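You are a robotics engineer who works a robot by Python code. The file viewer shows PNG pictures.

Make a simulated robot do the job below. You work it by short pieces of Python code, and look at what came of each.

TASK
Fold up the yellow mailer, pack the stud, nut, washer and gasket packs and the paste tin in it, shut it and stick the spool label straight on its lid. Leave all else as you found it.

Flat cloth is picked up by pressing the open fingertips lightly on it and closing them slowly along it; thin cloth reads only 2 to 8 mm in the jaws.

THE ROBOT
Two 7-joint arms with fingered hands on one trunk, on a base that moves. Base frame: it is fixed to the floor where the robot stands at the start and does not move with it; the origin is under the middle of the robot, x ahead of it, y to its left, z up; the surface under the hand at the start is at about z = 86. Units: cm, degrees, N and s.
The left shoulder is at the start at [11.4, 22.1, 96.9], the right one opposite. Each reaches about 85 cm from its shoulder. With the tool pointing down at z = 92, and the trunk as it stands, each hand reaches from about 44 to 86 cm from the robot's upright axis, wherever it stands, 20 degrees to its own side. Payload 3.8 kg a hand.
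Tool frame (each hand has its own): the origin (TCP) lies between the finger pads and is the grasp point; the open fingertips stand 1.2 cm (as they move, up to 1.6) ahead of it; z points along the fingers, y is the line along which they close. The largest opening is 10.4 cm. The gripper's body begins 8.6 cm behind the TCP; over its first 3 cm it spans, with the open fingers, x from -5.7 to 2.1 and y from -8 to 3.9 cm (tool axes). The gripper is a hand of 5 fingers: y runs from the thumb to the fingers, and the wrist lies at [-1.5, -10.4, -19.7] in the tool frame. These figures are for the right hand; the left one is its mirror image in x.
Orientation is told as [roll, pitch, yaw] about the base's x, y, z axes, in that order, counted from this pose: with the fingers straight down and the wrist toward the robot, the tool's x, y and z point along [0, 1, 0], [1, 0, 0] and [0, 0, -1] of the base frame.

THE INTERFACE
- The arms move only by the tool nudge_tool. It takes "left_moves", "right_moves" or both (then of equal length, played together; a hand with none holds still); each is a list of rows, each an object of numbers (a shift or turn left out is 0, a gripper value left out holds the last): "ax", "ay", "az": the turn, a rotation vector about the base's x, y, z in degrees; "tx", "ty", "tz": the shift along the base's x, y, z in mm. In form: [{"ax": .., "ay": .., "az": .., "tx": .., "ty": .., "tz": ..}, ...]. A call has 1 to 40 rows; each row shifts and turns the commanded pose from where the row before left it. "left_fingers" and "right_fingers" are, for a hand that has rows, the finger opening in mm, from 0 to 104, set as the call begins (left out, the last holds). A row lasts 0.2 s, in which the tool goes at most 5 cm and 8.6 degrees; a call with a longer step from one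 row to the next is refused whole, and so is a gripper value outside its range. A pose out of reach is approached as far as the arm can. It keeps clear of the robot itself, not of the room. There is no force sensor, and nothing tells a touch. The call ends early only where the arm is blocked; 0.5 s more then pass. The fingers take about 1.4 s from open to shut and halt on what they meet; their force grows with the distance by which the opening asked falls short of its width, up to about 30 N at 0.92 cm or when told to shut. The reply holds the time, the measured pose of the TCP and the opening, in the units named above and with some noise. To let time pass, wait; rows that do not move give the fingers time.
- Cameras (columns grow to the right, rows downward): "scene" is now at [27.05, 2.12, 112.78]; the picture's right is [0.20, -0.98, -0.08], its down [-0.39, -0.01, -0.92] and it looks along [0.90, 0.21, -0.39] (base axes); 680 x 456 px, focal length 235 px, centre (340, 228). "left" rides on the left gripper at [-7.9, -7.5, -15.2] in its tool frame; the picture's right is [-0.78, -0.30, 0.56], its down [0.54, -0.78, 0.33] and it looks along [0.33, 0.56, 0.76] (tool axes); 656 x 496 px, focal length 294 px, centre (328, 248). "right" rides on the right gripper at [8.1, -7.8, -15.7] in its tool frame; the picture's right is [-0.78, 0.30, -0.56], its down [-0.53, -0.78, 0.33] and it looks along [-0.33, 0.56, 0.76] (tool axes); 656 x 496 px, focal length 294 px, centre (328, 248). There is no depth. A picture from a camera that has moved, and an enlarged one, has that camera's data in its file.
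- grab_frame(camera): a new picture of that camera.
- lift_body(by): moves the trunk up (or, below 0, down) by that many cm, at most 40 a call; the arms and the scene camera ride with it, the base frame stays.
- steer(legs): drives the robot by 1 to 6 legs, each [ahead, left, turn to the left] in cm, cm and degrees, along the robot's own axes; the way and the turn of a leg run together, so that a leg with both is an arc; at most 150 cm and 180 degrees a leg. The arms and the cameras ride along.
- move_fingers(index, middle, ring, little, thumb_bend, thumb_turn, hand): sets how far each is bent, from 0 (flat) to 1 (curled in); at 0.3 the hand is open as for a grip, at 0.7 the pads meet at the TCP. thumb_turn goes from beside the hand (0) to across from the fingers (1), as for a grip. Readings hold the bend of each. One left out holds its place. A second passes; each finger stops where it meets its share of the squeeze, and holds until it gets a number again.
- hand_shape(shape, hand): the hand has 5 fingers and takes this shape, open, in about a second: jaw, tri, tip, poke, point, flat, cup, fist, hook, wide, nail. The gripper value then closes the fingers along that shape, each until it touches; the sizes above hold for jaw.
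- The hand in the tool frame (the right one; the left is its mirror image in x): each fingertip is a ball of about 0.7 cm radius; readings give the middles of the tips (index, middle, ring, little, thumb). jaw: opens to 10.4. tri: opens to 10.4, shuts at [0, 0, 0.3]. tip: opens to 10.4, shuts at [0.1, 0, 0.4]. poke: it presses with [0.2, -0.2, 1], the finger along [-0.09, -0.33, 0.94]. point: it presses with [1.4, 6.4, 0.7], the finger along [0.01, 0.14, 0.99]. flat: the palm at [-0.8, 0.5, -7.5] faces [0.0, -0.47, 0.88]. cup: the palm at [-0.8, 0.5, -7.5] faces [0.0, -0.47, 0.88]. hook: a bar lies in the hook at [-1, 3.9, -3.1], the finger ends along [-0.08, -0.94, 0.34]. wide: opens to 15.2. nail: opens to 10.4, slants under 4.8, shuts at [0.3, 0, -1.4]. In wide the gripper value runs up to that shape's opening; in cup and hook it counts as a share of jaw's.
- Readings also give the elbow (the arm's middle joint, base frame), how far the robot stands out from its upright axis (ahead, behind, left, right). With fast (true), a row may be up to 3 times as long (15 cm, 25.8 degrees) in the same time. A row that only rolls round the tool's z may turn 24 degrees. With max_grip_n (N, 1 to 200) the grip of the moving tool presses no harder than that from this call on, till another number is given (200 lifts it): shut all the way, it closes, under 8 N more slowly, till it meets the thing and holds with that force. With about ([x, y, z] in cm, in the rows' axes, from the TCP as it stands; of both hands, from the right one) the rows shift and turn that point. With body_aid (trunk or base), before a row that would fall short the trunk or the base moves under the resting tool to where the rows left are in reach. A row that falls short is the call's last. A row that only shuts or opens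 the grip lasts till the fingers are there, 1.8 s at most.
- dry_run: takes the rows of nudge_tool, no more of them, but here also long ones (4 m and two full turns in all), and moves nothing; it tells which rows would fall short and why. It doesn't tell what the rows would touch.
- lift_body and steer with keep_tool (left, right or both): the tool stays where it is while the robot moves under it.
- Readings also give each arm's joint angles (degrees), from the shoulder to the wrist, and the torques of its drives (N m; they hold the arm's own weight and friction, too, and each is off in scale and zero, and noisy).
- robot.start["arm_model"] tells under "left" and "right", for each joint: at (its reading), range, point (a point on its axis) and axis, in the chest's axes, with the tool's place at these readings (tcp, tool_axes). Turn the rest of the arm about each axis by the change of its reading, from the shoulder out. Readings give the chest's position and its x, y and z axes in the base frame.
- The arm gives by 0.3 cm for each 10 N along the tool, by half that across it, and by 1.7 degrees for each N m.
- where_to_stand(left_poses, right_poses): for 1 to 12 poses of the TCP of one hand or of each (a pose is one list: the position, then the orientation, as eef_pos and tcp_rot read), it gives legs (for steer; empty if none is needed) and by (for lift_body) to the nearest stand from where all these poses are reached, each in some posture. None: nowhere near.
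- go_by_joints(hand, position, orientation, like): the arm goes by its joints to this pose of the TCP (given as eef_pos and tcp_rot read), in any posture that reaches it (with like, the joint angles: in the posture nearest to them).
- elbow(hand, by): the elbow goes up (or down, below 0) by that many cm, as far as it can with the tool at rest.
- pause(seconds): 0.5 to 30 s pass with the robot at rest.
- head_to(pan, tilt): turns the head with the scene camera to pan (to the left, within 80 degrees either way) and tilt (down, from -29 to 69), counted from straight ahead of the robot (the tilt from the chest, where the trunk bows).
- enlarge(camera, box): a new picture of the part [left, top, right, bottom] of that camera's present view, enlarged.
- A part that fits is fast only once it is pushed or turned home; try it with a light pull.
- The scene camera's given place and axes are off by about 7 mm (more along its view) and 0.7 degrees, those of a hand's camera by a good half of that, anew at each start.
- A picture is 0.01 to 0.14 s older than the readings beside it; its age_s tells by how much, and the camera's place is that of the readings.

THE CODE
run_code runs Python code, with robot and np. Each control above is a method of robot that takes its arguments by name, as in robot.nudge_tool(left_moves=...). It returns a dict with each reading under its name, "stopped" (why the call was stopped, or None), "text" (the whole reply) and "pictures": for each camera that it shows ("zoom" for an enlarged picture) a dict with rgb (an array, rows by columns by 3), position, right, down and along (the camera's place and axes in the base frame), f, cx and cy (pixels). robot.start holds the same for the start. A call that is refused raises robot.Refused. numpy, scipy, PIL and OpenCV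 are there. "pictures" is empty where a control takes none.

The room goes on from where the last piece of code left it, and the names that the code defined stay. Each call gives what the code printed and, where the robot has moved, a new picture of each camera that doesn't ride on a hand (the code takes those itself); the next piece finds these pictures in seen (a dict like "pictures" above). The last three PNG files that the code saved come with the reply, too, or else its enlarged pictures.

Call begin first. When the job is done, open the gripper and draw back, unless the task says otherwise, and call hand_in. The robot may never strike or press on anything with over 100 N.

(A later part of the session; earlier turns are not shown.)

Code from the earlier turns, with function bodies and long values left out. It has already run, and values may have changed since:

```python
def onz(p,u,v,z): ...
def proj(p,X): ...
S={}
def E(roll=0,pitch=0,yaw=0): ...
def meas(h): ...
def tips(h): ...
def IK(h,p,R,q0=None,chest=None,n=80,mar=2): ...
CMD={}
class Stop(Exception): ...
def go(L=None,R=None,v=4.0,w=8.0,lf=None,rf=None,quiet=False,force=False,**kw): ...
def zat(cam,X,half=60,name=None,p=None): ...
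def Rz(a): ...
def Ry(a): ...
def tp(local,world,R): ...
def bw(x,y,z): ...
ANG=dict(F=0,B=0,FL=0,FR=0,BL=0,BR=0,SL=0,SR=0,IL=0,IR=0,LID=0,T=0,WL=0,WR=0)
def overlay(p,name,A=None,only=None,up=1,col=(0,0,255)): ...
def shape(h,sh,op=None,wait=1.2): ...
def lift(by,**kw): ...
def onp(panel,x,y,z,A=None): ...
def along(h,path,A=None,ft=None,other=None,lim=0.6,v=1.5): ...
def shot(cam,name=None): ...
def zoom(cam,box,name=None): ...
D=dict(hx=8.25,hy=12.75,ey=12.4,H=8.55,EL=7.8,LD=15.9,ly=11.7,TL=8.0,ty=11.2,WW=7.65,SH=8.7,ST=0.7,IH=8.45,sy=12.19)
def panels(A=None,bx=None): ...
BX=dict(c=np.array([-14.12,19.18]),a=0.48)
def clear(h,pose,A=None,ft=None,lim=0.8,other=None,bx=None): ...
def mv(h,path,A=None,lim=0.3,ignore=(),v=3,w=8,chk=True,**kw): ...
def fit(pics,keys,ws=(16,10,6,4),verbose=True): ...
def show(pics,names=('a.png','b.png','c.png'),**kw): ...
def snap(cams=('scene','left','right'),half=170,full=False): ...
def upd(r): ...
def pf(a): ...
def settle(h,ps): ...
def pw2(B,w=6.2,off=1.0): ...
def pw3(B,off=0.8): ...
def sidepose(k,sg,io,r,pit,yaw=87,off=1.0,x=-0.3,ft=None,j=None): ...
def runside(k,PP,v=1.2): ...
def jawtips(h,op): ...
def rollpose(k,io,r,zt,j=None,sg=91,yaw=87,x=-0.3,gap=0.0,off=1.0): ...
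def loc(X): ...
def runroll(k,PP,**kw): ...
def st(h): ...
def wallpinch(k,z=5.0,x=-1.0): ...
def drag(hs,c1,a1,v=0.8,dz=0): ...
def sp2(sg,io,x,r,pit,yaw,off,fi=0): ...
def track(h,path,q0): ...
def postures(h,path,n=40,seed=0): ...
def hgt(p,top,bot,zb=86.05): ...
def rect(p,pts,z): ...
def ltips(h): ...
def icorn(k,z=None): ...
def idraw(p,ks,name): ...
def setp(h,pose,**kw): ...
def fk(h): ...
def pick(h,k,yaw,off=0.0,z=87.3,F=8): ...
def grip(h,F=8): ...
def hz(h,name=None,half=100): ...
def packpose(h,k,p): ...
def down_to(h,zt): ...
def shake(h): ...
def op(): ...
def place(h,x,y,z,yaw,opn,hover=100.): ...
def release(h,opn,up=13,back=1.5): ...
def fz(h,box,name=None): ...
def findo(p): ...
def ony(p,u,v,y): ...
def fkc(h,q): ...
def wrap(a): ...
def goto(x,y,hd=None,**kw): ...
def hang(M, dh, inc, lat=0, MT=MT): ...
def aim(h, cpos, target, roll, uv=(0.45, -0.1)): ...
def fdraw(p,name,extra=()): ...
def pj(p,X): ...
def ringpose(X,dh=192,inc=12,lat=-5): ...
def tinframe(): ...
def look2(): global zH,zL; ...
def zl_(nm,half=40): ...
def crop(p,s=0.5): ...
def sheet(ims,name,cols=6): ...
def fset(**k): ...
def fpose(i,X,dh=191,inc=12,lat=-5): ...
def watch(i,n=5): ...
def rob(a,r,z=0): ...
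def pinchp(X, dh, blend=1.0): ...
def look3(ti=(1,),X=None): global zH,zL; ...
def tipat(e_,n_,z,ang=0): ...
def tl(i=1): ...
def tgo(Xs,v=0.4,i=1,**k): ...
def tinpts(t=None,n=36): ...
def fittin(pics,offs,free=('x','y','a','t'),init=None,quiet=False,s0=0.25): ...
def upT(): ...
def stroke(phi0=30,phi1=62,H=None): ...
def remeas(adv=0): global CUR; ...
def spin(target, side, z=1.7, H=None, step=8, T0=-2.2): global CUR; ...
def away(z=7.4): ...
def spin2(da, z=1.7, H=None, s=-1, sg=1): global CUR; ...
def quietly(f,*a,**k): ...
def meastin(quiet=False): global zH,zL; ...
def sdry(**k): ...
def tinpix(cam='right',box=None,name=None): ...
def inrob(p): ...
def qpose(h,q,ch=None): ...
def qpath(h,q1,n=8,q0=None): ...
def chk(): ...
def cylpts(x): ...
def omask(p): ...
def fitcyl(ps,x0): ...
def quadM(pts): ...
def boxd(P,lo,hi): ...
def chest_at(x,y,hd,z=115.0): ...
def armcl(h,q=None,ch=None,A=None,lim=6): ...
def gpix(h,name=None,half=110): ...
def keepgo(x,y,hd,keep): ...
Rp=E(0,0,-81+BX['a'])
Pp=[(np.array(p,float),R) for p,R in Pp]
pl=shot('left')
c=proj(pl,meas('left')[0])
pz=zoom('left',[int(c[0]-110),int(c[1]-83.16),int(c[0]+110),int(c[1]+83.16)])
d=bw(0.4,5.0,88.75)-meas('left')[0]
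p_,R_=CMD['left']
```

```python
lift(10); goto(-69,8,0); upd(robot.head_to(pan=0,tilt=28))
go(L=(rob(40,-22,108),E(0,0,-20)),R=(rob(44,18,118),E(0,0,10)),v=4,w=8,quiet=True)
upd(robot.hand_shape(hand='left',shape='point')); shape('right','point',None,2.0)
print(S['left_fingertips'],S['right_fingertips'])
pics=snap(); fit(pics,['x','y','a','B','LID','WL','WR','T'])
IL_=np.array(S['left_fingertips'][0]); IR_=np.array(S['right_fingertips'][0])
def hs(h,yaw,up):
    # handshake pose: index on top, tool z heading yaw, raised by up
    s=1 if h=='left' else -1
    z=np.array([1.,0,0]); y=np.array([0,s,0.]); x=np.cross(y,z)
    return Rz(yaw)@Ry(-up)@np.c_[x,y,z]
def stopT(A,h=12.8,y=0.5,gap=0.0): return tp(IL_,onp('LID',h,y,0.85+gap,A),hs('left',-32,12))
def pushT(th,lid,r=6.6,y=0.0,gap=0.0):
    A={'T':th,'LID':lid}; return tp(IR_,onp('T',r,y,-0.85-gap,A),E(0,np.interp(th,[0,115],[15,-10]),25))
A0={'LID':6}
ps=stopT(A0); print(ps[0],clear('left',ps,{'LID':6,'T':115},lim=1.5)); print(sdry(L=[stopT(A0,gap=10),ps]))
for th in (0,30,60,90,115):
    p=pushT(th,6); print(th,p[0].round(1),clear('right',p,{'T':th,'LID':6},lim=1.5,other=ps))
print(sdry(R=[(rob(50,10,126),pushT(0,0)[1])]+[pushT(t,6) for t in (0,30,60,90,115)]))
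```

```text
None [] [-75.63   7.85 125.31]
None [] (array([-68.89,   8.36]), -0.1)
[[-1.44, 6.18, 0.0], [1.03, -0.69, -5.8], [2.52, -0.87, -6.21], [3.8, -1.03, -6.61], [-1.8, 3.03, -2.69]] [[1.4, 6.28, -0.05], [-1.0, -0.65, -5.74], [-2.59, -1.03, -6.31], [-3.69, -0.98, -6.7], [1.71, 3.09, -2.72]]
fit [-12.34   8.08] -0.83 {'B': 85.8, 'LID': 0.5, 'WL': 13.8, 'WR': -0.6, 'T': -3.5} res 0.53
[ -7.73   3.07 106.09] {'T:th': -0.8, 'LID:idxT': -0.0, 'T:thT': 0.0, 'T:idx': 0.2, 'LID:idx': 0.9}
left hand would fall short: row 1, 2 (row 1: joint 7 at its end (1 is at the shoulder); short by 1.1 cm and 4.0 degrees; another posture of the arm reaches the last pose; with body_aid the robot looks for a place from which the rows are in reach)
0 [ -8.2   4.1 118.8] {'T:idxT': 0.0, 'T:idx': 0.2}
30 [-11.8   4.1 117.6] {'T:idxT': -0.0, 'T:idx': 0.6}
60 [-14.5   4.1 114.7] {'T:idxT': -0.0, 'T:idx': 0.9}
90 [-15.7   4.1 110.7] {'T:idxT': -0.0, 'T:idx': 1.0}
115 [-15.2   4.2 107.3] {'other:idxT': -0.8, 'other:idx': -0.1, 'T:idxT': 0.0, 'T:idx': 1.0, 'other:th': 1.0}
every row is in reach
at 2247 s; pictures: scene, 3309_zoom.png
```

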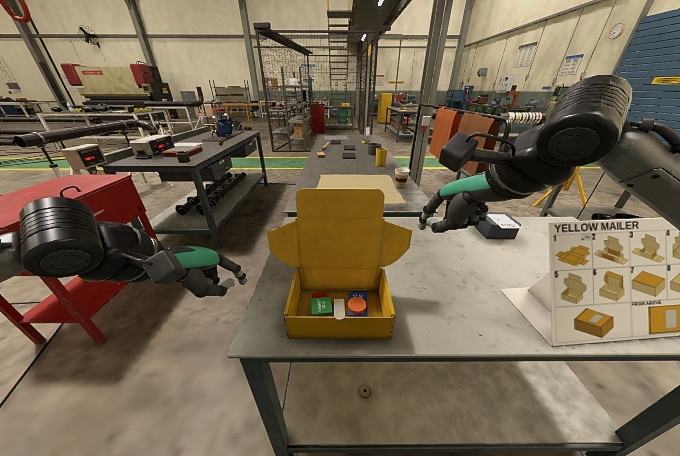

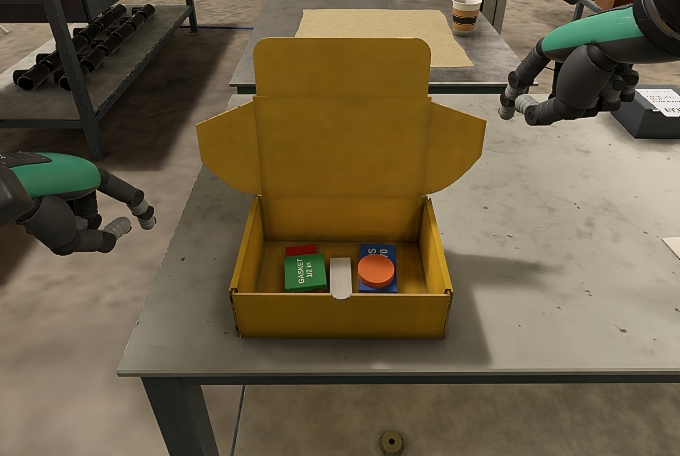

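```python
def stopT(A,h=11.2,y=0.5,gap=0.0): return tp(IL_,onp('LID',h,y,0.85+gap,A),E(0,-68,-12))
ps=stopT(A0); print(ps[0],clear('left',ps,{'LID':6,'T':112},lim=1.5)); 
PLs=[(np.array([-30,22,108.]),E(0,-35,-15)),stopT(A0,gap=12),ps]
print(sdry(L=PLs)); print(along('left',PLs,None,other=CMD['right'],lim=1.5))
q=S['left_joint angles']
for p,R in PLs:
    q,e=IK('left',p,R,q); print(q.round(),round(e,2),armcl('left',q,lim=6))
for th in (90,112):
    p=pushT(th,6); print(th,p[0].round(1),clear('right',p,{'T':th,'LID':6},lim=1.5,other=ps))
```

```text
[ -6.62  10.36 100.16] {'LID:idxT': -0.0, 'T:idx': 0.2, 'LID:idx': 0.9, 'T:mid': 1.1, 'T:ring': 1.4}
left hand would fall short: row 1, 2 (row 1: joint 4 at its end (1 is at the shoulder); short by 5.7 cm and 24.0 degrees; another posture of the arm reaches the last pose; with body_aid the robot looks for a place from which the rows are in reach)
(27, {'LID:idxT': (1.1, 26)})
[ 67.  80. -81. 142.  12. -40.  77.] 6.3 ({}, array([-59.4,  58.9, 122.2]))
[ 44.  39. -87. 109. -68. -68. 110.] 0.0 ({'hand:box': 5.0}, array([-50.2,  46.6, 106.6]))
[ 53.  29. -83.  86. -65. -56. 120.] 0.0 ({'fore:box': 4.0, 'hand:box': 1.1}, array([-45.8,  42.3, 107.9]))
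90 [-15.7   4.1 110.7] {'T:idxT': -0.0, 'T:idx': 1.0}
112 [-15.4   4.2 107.7] {'other:idxT': -0.1, 'T:idxT': -0.0, 'other:idx': 0.8, 'T:idx': 1.0}
at 2247 s; pictures: scene
```

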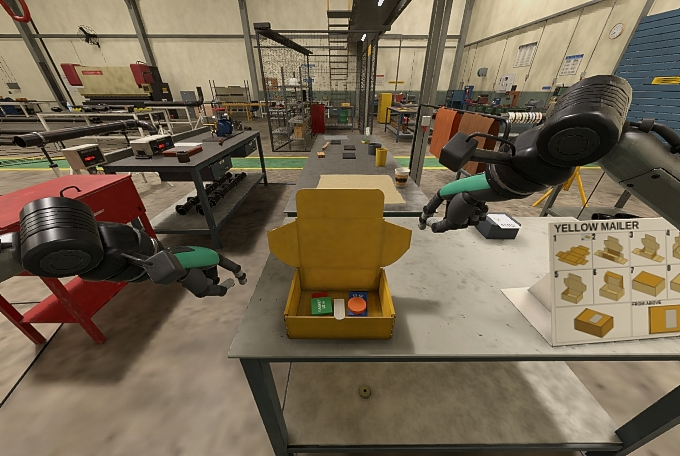

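```python
PLs=[(np.array([-20,16,107.]),E(0,-10,-15)),(np.array([-15,11,103.]),E(0,-45,-12)),stopT({'LID':0.5},gap=3)]
print(sdry(L=PLs+[ps])); print(along('left',PLs,None,other=CMD['right'],lim=1.5))
mv('left',PLs,v=3,w=7); print(armcl('left',lim=5),S['left_joint angles'])
p0=pushT(-2,0.5,gap=1.2)
PRs=[(np.array([-22,-3,126.]),p0[1]),(p0[0]+[0,0,6],p0[1]),p0]
print(sdry(R=PRs)); print(along('right',PRs,None,other=CMD['left'],lim=1.5))
```

```text
every row is in reach
(23, {})
({'hand:box': 2.4}, array([-51.2,  41.1, 102.4])) [34.0, 25.9, -60.9, 90.3, -76.3, -44.0, 112.0]
right hand would fall short: row 2, 3 (row 2: the arm is stretched; short by 1.3 cm and 0.0 degrees; another posture of the arm reaches the last pose; with body_aid the robot looks for a place from which the rows are in reach)
(25, {'T:idxT': (0.8, 23), 'T:idx': (1.1, 24), 'T:thT': (1.1, 24)})
at 2251 s; pictures: scene
```

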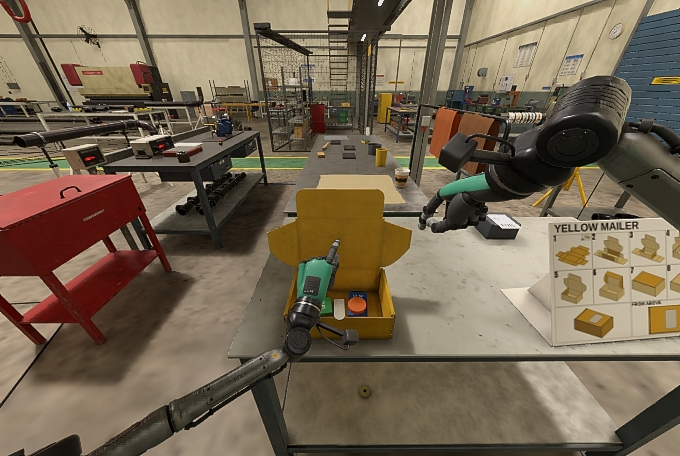

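```python
def pushT(th,lid,r=6.6,y=0.0,gap=0.0):
    A={'T':th,'LID':lid}; return tp(IR_,onp('T',r,y,-0.85-gap,A),E(0,np.interp(th,[0,40,115],[7,7,-10]),25))
p0=pushT(-2,0.5,gap=1.0)
PRs=[(np.array([-22,-3,123.]),p0[1]),(p0[0]+[0,0,3.5],p0[1]),p0]
print(sdry(R=PRs)); print(along('right',PRs,None,other=CMD['left'],lim=1.5))
mv('right',PRs[:2],v=3,w=7); upd(robot.pause(seconds=0.5))
pics=snap(); fit(pics,['LID','T']); 
p0=pushT(ANG['T'],ANG['LID'],gap=0.8); mv('right',[(p0[0]+[0,0,3.5],p0[1]),p0],v=1.5)
mv('left',[stopT({'LID':6})],v=1,lim=-1); upd(robot.pause(seconds=0.5))
pics=snap(); show(pics)
```

```text
every row is in reach
(22, {'T:idxT': (0.7, 20), 'T:idx': (0.8, 20), 'T:thT': (1.1, 21)})
fit [-12.34   8.08] -0.83 {'LID': 0.8, 'T': -0.9} res 0.5
at 2257 s; pictures: scene, a.png, b.png, c.png
```

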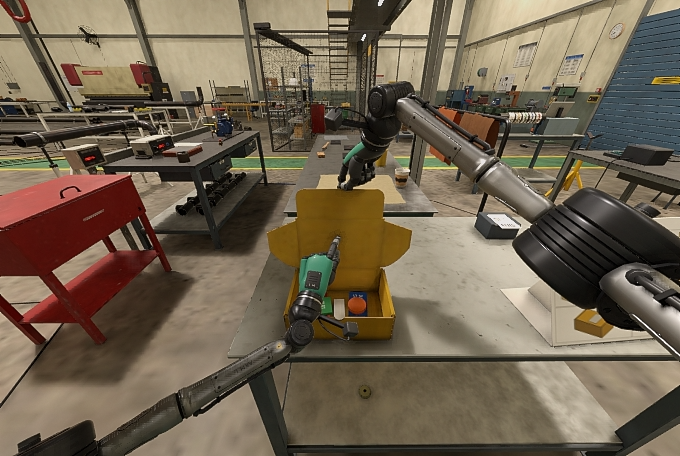

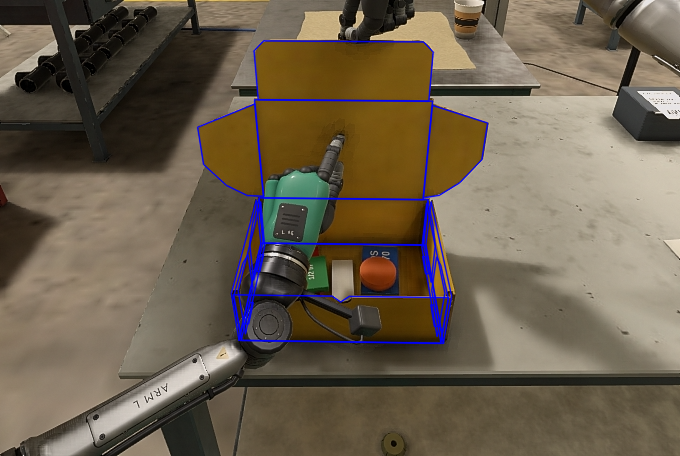

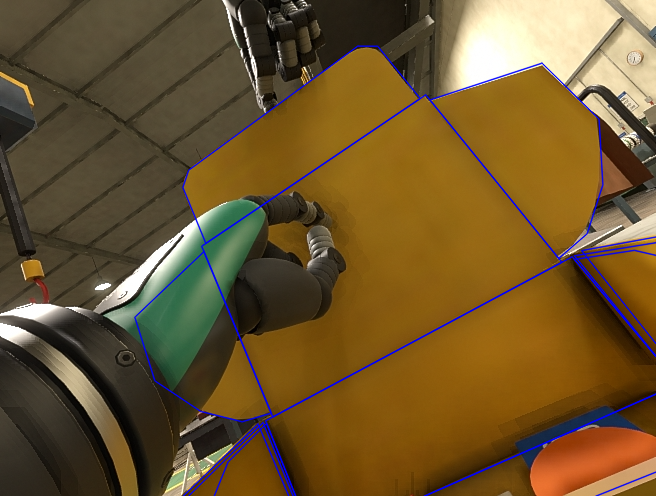

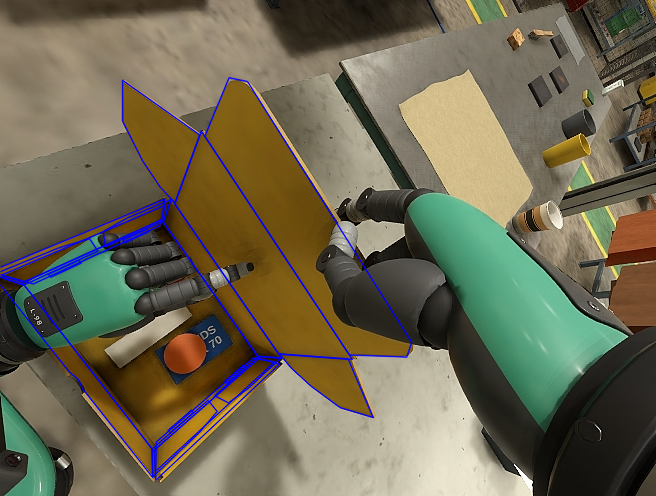

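```python
go(R=[pushT(0,6,r=6.4)]+[pushT(t,6,r=6.4) for t in (10,20,30,40,50)],v=0.7,w=3); upd(robot.pause(seconds=0.5))
ANG.update(LID=6,T=50)
pics=snap(); fit(pics,['x','y','a','B','LID','T']); show(pics)
```

```text
right p [-13.17   4.1  115.68] eul [ 0.  5. 25.] err [ 0.38 -0.01 -0.03] [ 0.3  0.  -0.1] open 0.0 q [ 82.  25. -57.  88.  62. -89.  28.]
fit [-12.03   8.36] -5.85 {'B': 74.8, 'LID': 27.7, 'T': 26.1} res 0.61
at 2261 s; pictures: scene, a.png, b.png, c.png
```

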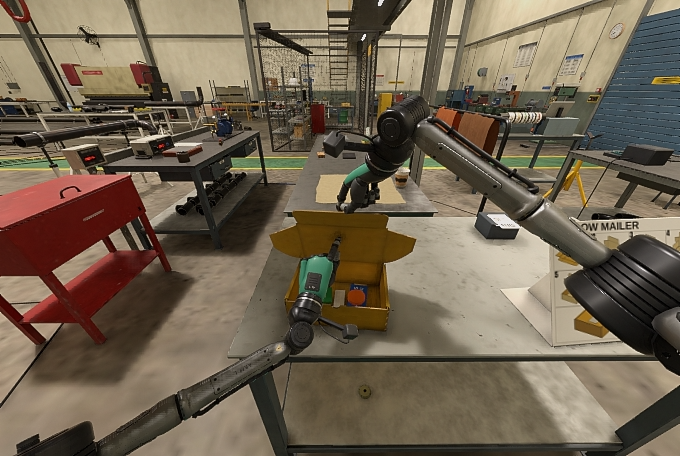

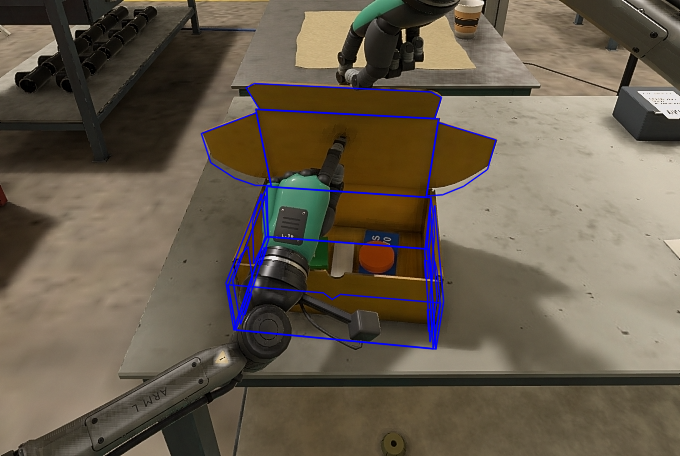

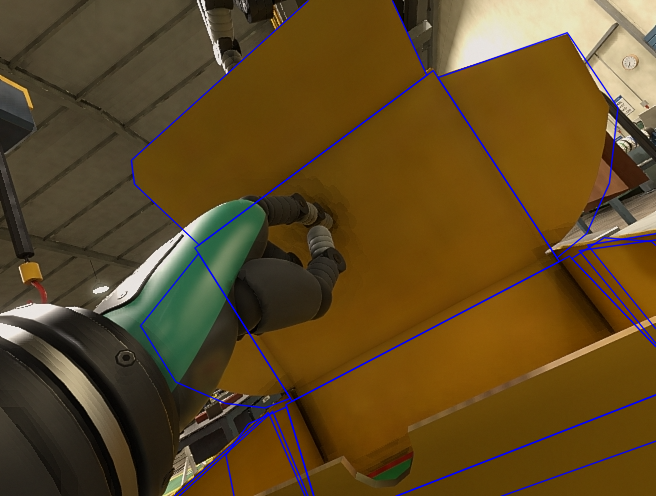

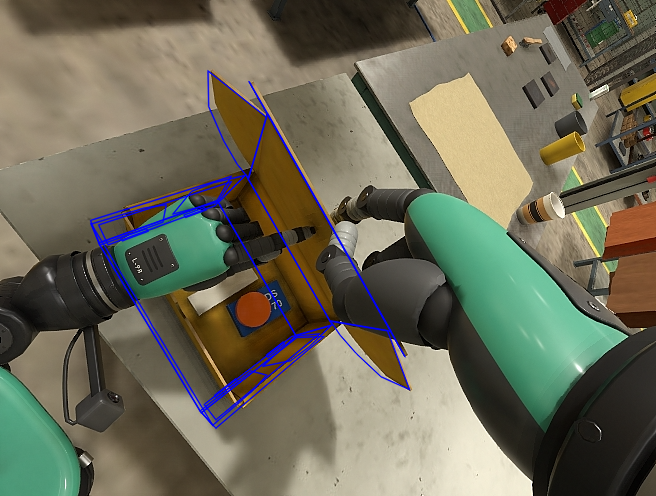

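```python
BXo=dict(c=np.array([-12.34,8.08]),a=-0.83); BX.update(c=BXo['c'].copy(),a=BXo['a']); ANG.update(B=85.8,LID=0.8,T=-0.9)
go(R=[pushT(t,6,r=6.4) for t in (40,30,20,10,0)]+[pushT(0,0,gap=1.0)],v=0.5,w=3); upd(robot.pause(seconds=0.5))
go(L=[stopT({'LID':0.5},gap=4)],v=1); upd(robot.pause(seconds=0.5))
pics=snap(); fit(pics,['x','y','a','B','LID','T'],ws=(24,16,10,6,4)); show(pics)
```

```text
right p [ -4.61   3.99 117.71] eul [-0.  7. 25.] err [ 0.43 -0.   -0.04] [-0.2  0.1  0.1] open 0.01 q [ 92.  10. -57.  52.  62. -85.  10.]
left p [ -9.09  10.47 100.33] eul [ -0. -68. -12.] err [ 0.45  0.07 -0.16] [-0.   0.3  0.1] open 9.61 q [ 33.  27. -61.  93. -76. -45. 111.]
fit [-8.62  7.99] -6.37 {'B': 88.4, 'LID': 5.7, 'T': 4.5} res 0.56
at 2268 s; pictures: scene, a.png, b.png, c.png
```

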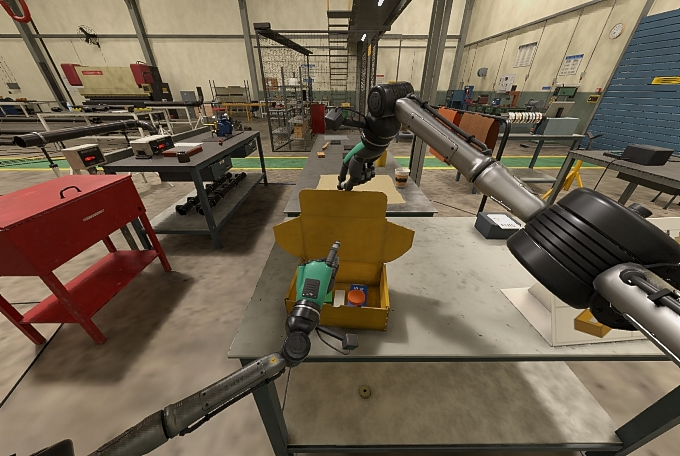

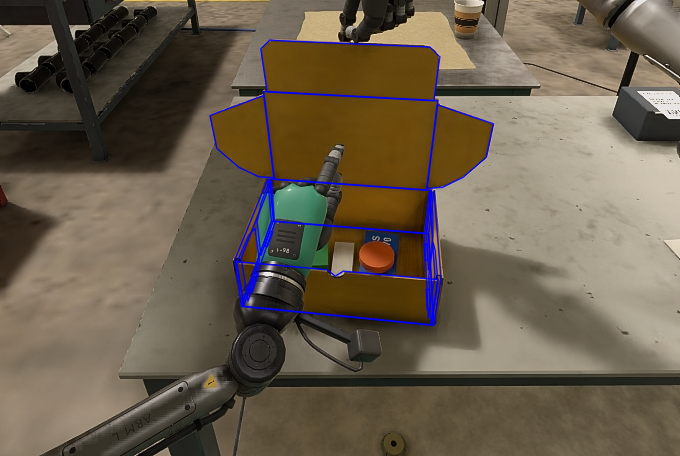

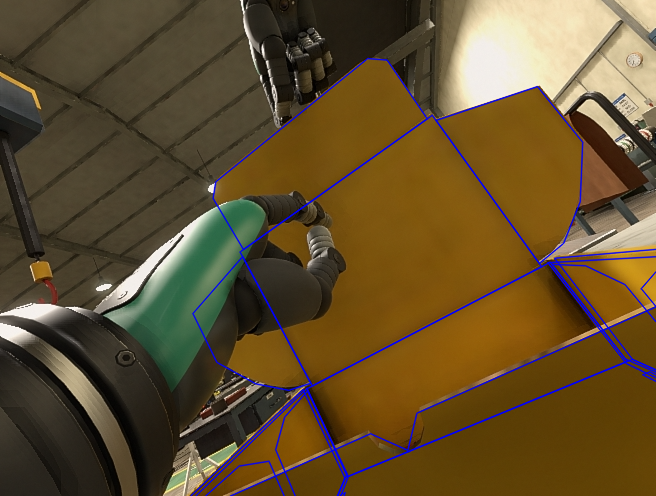

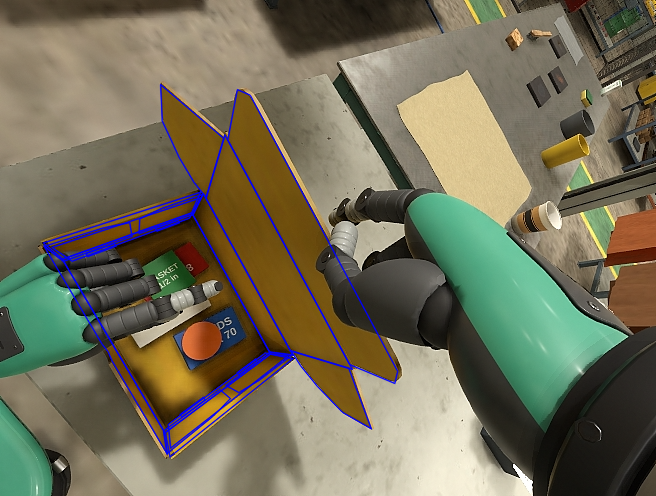

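```python
p_,R_=CMD['right']; go(R=[(p_+[0,0,3],R_)],v=1.5,quiet=True)
goto(-65.5,8,None); upd(robot.pause(seconds=0.5))
pics=snap(); fit(pics,['x','y','a','B','F','LID','T','WL','WR']); show(pics)
def stopT(A,h=14.5,y=0.0,gap=0.0,pit=-76): return tp(IL_,onp('LID',h,y,0.85+gap,A),E(0,pit,-12+BX['a']))
def pushT(th,lid,r=6.7,y=0.0,gap=0.0):
    A={'T':th,'LID':lid}; return tp(IR_,onp('T',r,y,-0.85-gap,A),E(0,np.interp(th+lid,[0,40,130],[7,7,-15]),22))
LL=16
ps=stopT({'LID':LL})
for th in (50,65,75): print(th,clear('left',ps,{'LID':LL,'T':th},lim=1.5),clear('right',pushT(th,LL),{'LID':LL,'T':th},lim=1.5,other=ps))
print(along('left',[stopT({'LID':LL},gap=3),ps],None,other=CMD['right'],lim=1.5),sdry(L=[stopT({'LID':LL},gap=3),ps]))
```

```text
None [] (array([-65.56,   8.06]), 0.3)
fit [-8.63  8.03] -6.04 {'B': 89.4, 'F': 87.9, 'LID': 4.5, 'T': 4.7, 'WL': 12.6, 'WR': -0.3} res 0.49
50 {'LID:idxT': 0.1, 'T:idxT': 0.8, 'LID:idx': 0.9, 'T:idx': 0.9} {'T:idxT': -0.1, 'T:idx': 0.8}
65 {'LID:idxT': 0.1, 'T:idx': 0.5, 'T:idxT': 0.8, 'LID:idx': 0.9} {'T:idxT': -0.1, 'other:idxT': 0.7, 'T:idx': 0.9}
75 {'LID:idxT': 0.1, 'T:idx': 0.1, 'T:idxT': 0.7, 'LID:idx': 0.9} {'T:idxT': -0.1, 'other:idxT': -0.1, 'other:idx': 0.8, 'T:idx': 0.9}
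(5, {}) every row is in reach
at 2271 s; pictures: scene, a.png, b.png, c.png
```

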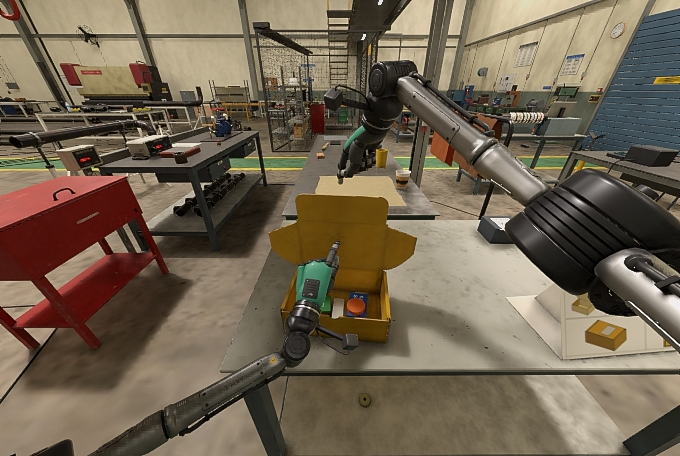

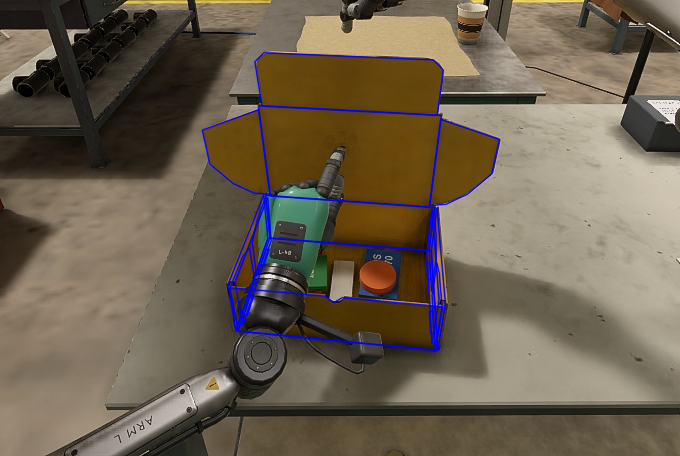

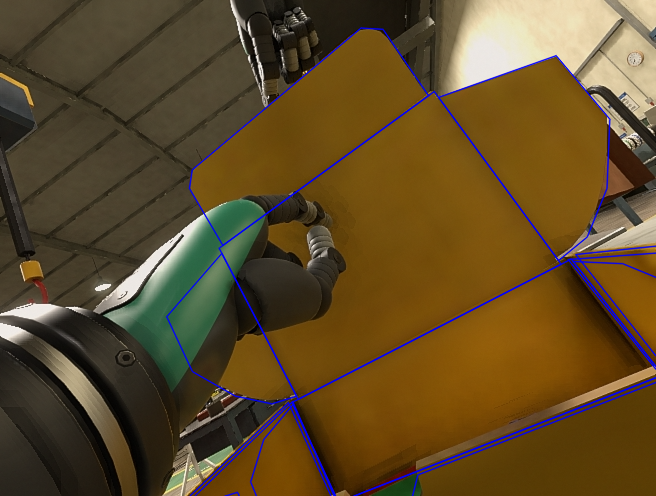

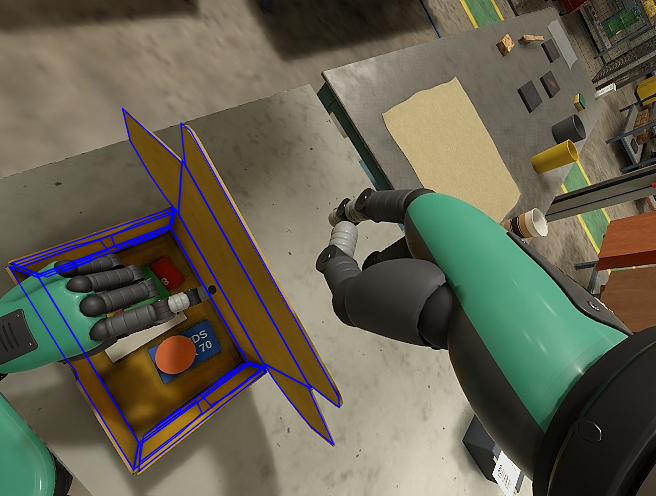

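```python
LL=19
ps=stopT({'LID':LL}); mv('left',[ps],v=1.5,w=5); settle('left',ps)
p0=pushT(4.7,4.5,gap=0.8); mv('right',[(p0[0]+[0,0,3],p0[1]),p0],v=1.5); settle('right',p0)
go(R=[pushT(4.7,4.5),pushT(12,12),pushT(19,LL),pushT(28,LL),pushT(37,LL),pushT(45,LL)],v=0.7,w=3); upd(robot.pause(seconds=0.5))
ANG.update(LID=LL,T=45)
pics=snap(); fit(pics,['x','y','a','LID','T']); show(pics)
```

```text
right p [-16.05   4.75 113.92] eul [ 0.  1. 22.] err [0.16 0.13 0.25] [ 0.3  0.1 -0.4] open 0.01 q [ 75.  31. -56. 108.  56. -92.  42.]
fit [-8.67  8.04] -6.71 {'LID': 21.2, 'T': 37.3} res 0.81
at 2280 s; pictures: scene, a.png, b.png, c.png
```

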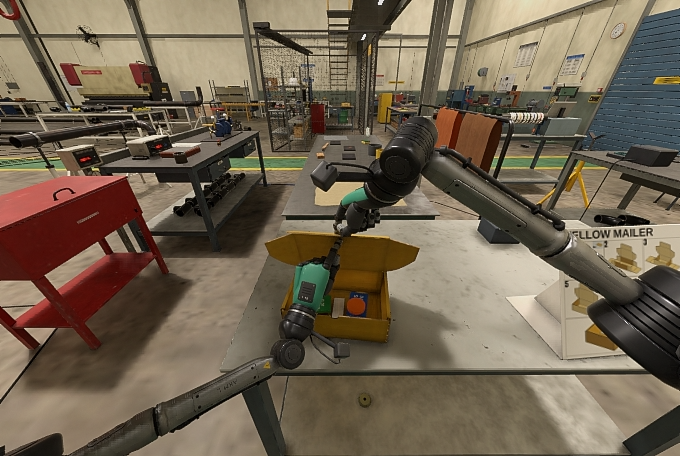

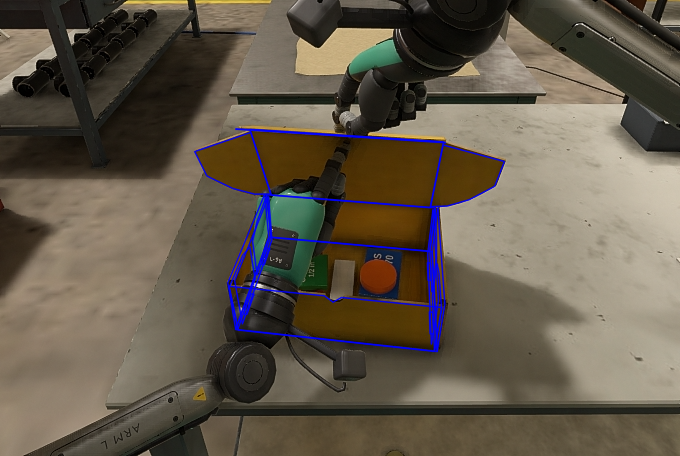

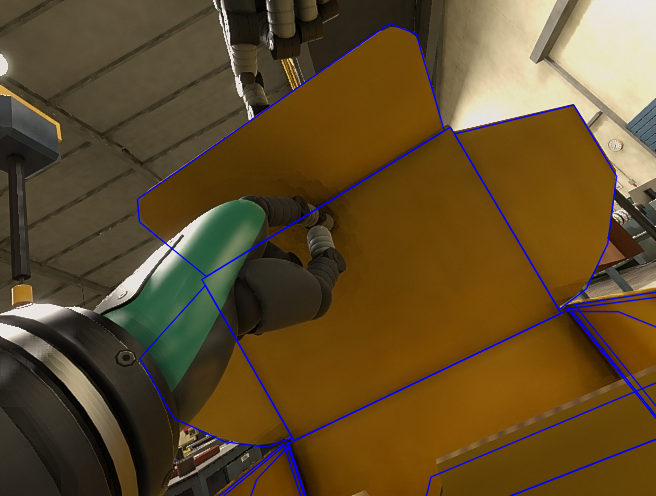

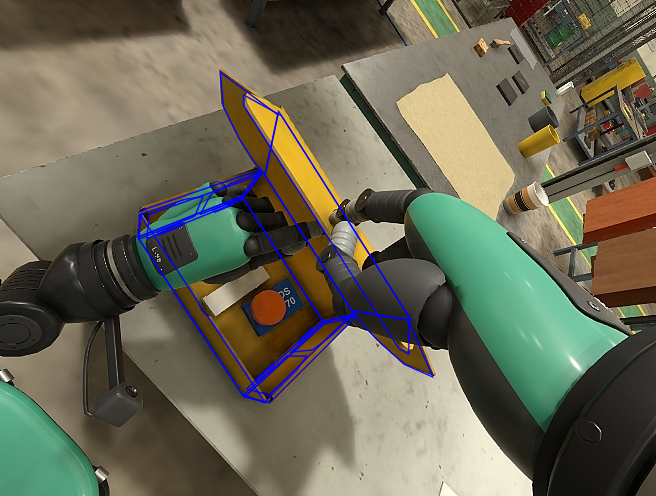

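```python
def inpanel(k,X,A=None): return (np.linalg.inv(panels(A)[k][0])@np.r_[X,1])[:3].round(2)
print(inpanel('T',tips('right')[0]),inpanel('LID',tips('left')[0]))
LL=20.5
go(R=[pushT(t,LL,r=6.5) for t in (52,60,67,73)],v=0.7,w=3); upd(robot.pause(seconds=0.5))
ANG.update(LID=LL,T=68)
pics=snap(); fit(pics,['x','y','a','LID','T']); show(pics)
print(inpanel('T',tips('right')[0]),inpanel('LID',tips('left')[0]),clear('left',meas('left'),lim=1))
```

```text
[ 6.42 -0.03 -0.65] [14.4   0.02  0.56]
right p [-17.41   4.95 109.98] eul [ 0. -7. 22.] err [0.09 0.13 0.47] [ 0.4 -0.4  0. ] open 9.58 q [ 67.  37. -58. 118.  46. -84.  46.]
fit [-8.65  7.99] -6.65 {'LID': 19.5, 'T': 71.2} res 0.92
[ 6.79  0.08 -0.82] [14.64  0.12  0.98] {'LID:idxT': 0.1, 'T:idx': 0.3, 'T:idxT': 0.7}
at 2283 s; pictures: scene, a.png, b.png, c.png
```

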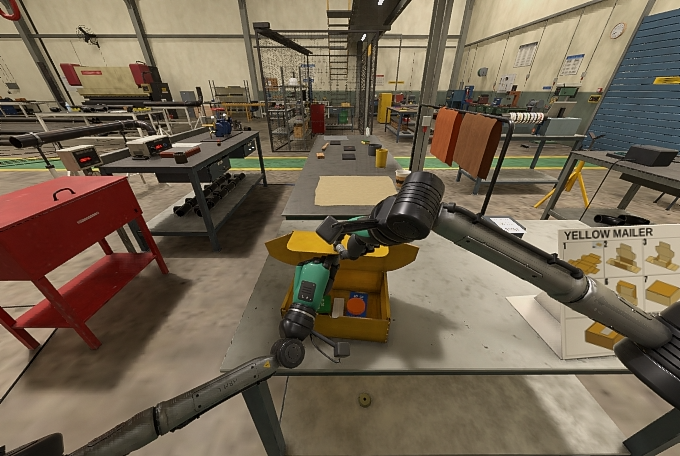

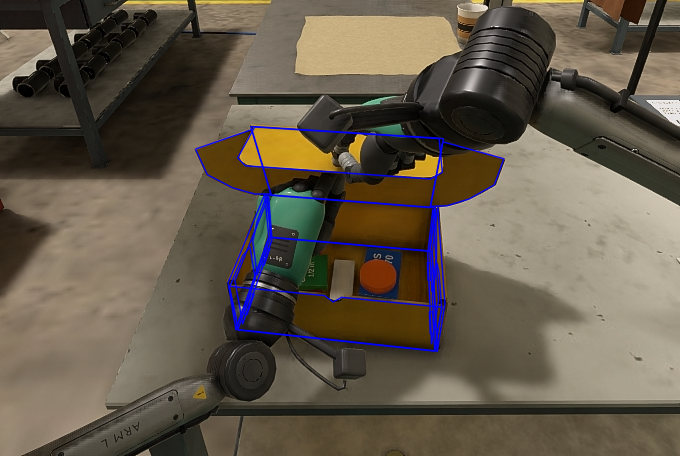

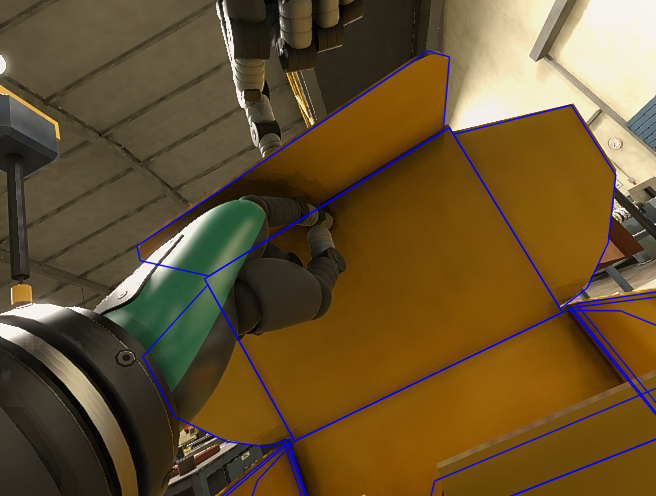

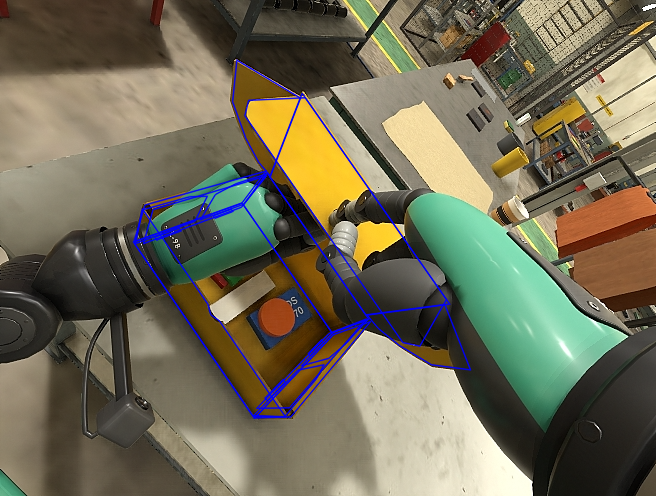

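```python
LL=20
p1=stopT({'LID':LL},h=11.5,pit=-70)
print(clear('left',p1,{'LID':LL,'T':87},lim=1.2))
go(L=[p1],v=0.7,w=3,quiet=True)
go(R=[pushT(t,LL,r=6.5) for t in (80,88)],v=0.7,w=3,quiet=True); upd(robot.pause(seconds=0.5))
ANG.update(LID=LL,T=86)
p2=(p1[0]+Rz(BX['a'])@[-11,2,0],p1[1])
print(along('left',[p2],None,other=CMD['right'],lim=1.2),sdry(L=[p2]))
pics=snap(); fit(pics,['x','y','a','LID','T']); show(pics)
print(inpanel('T',tips('right')[0]),inpanel('LID',tips('left')[0]))
```

```text
{'LID:idxT': -0.1, 'LID:idx': 0.7}
(8, {'other:idx': (0.0, 1), 'LID:idxT': (1.2, 0), 'T:idx': (0.7, 2), 'other:idxT': (0.4, 4)}) every row is in reach
fit [-8.68  8.03] -6.47 {'LID': 19.1, 'T': 86.3} res 0.85
[ 6.63  0.07 -0.73] [11.66  0.04  0.86]
at 2286 s; pictures: scene, a.png, b.png, c.png
```

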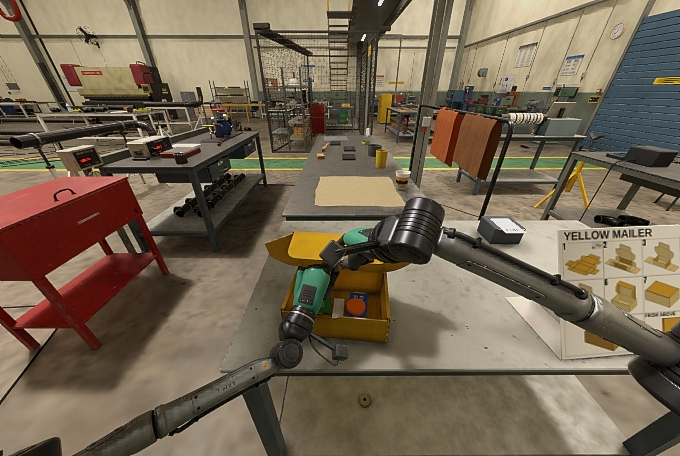

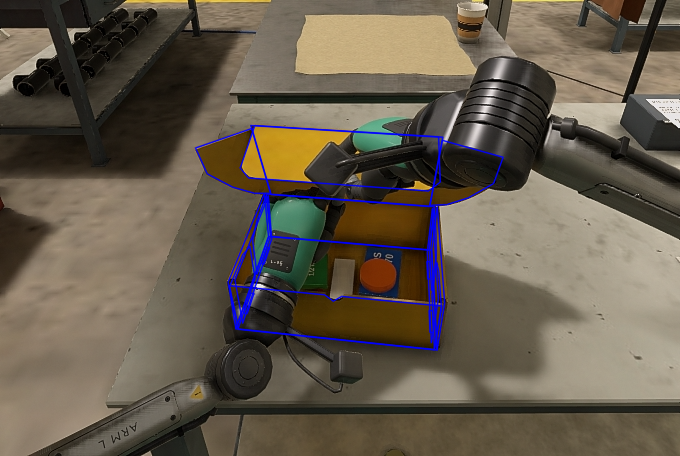

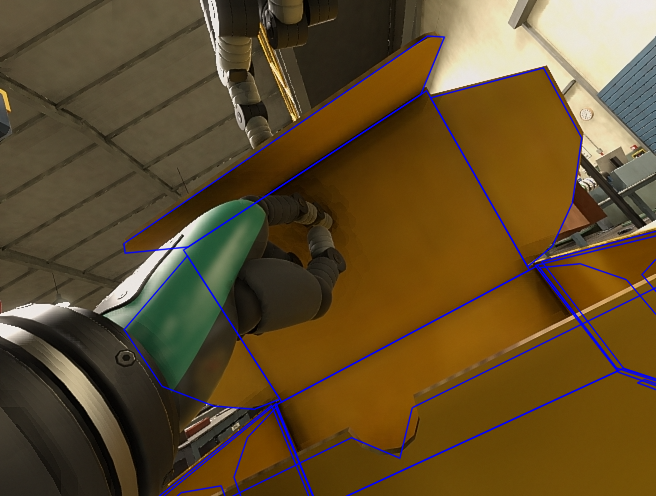

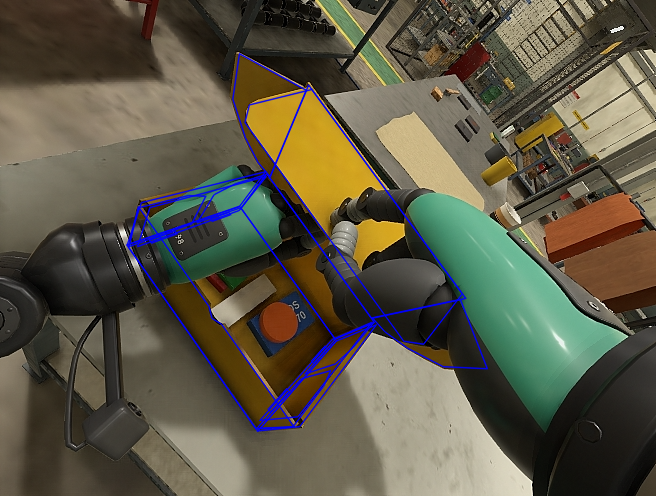

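```python
go(L=[(p1[0]+Rz(BX['a'])@[-2,0,-0.8],p1[1])],v=0.4,quiet=True); upd(robot.pause(seconds=0.5))
pics=snap(); fit(pics,['LID','T']); print(inpanel('T',tips('right')[0]))
p2=(p1[0]+Rz(BX['a'])@[-6,10,-0.5],E(0,-60,-30)); p3=(p1[0]+Rz(BX['a'])@[-8,20,0],E(0,-35,-45))
print(along('left',[p2,p3],None,other=CMD['right'],lim=1.2),sdry(L=[p2,p3]))
```

```text
fit [-8.68  8.03] -6.47 {'LID': 19.4, 'T': 87.4} res 0.99
[ 6.59  0.01 -0.84]
(15, {'other:idx': (1.1, 0), 'T:idx': (1.0, 4)}) left hand would fall short: row 2 (row 2: joint 7 at its end (1 is at the shoulder); short by 4.7 cm and 13.0 degrees; another posture of the arm reaches the last pose; with body_aid the robot looks for a place from which the rows are in reach)
at 2288 s; pictures: scene, 3406_zoom.png
```

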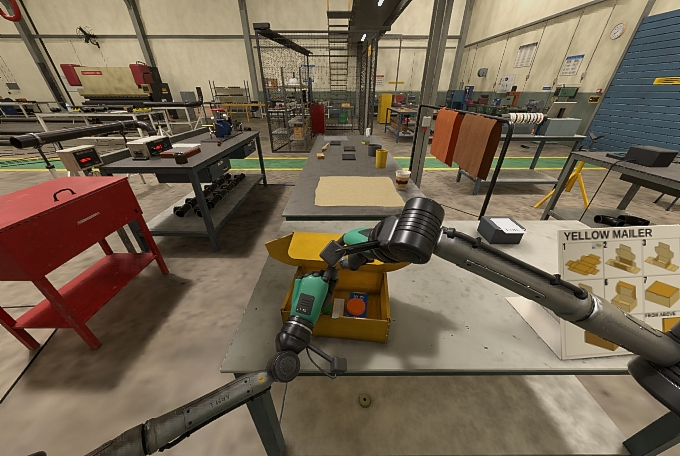

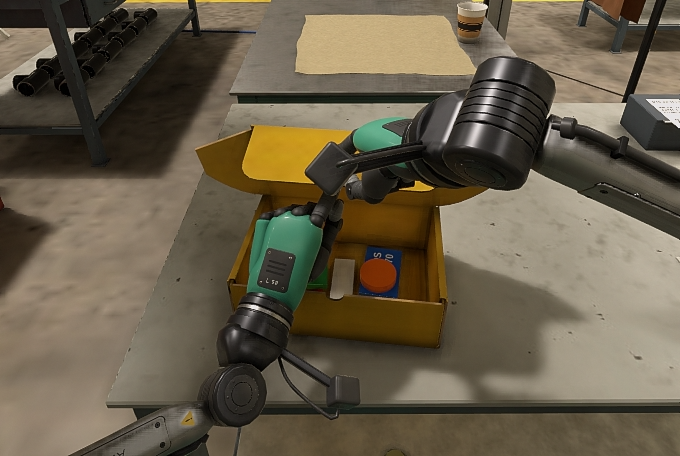

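```python
print(S['left_joint angles'],meas('left')[0])
for cand in [[(p1[0]+[-6,8,0],E(0,-58,-18)),(p1[0]+[-7,18,1],E(0,-30,-18))],
             [(p1[0]+[-6,10,0],E(0,-55,-10)),(p1[0]+[-6,20,2],E(0,-20,-10))],
             [(p1[0]+[-7,12,-0.5],E(0,-66,-10))]]:
    print(along('left',cand,None,other=CMD['right'],lim=1.2),sdry(L=cand))
```

```text
[31.8, 31.6, -64.6, 93.7, -86.1, -43.9, 123.6] [-8.56  9.88 98.67]
(13, {'other:idx': (0.9, 0), 'T:idx': (0.5, 6)}) every row is in reach
(15, {'other:idx': (0.9, 0), 'T:idx': (0.6, 4)}) every row is in reach
(9, {'other:idx': (1.0, 0)}) every row is in reach
at 2288 s; pictures: scene
```

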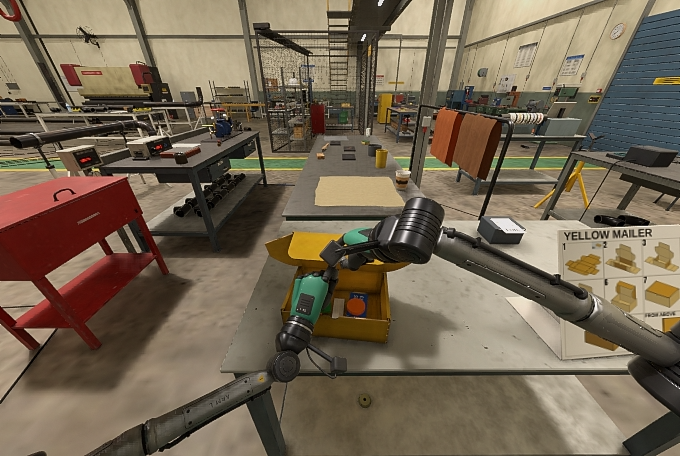

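```python
mv('left',[(p1[0]+[-7,12,-0.5],E(0,-66,-10)),(p1[0]+[-7,21,1],E(0,-35,-15))],v=2,w=5)
go(R=[pushT(95,17,r=6.55),pushT(103,14,r=6.55)],v=0.6,w=3,quiet=True); upd(robot.pause(seconds=0.5))
ANG.update(LID=14,T=102)
pics=snap(); fit(pics,['x','y','a','LID','T']); overlay(pics[1],'a.png'); print(inpanel('T',tips('right')[0]))
go(R=[pushT(90,10,r=6.55),pushT(75,7,r=6.55),pushT(60,5,r=6.55)],v=0.7,w=3,quiet=True)
p_,R_=CMD['right']; go(R=[(p_+[-2,-2,5],R_)],v=1.5,quiet=True); upd(robot.pause(seconds=0.8))
ANG.update(LID=8,T=68)
pics=snap(); fit(pics,['x','y','a','B','LID','T','WL','WR'],ws=(24,16,10,6,4)); show(pics[1:],('b.png','c.png'))
```

```text
fit [-8.63  8.06] -6.14 {'LID': 13.3, 'T': 100.4} res 0.52
[ 6.74  0.17 -0.77]
fit [-8.47  7.98] -6.31 {'B': 92.0, 'LID': 6.8, 'T': 69.3, 'WL': 13.2, 'WR': 2.2} res 0.49
at 2299 s; pictures: scene, a.png, b.png, c.png
```

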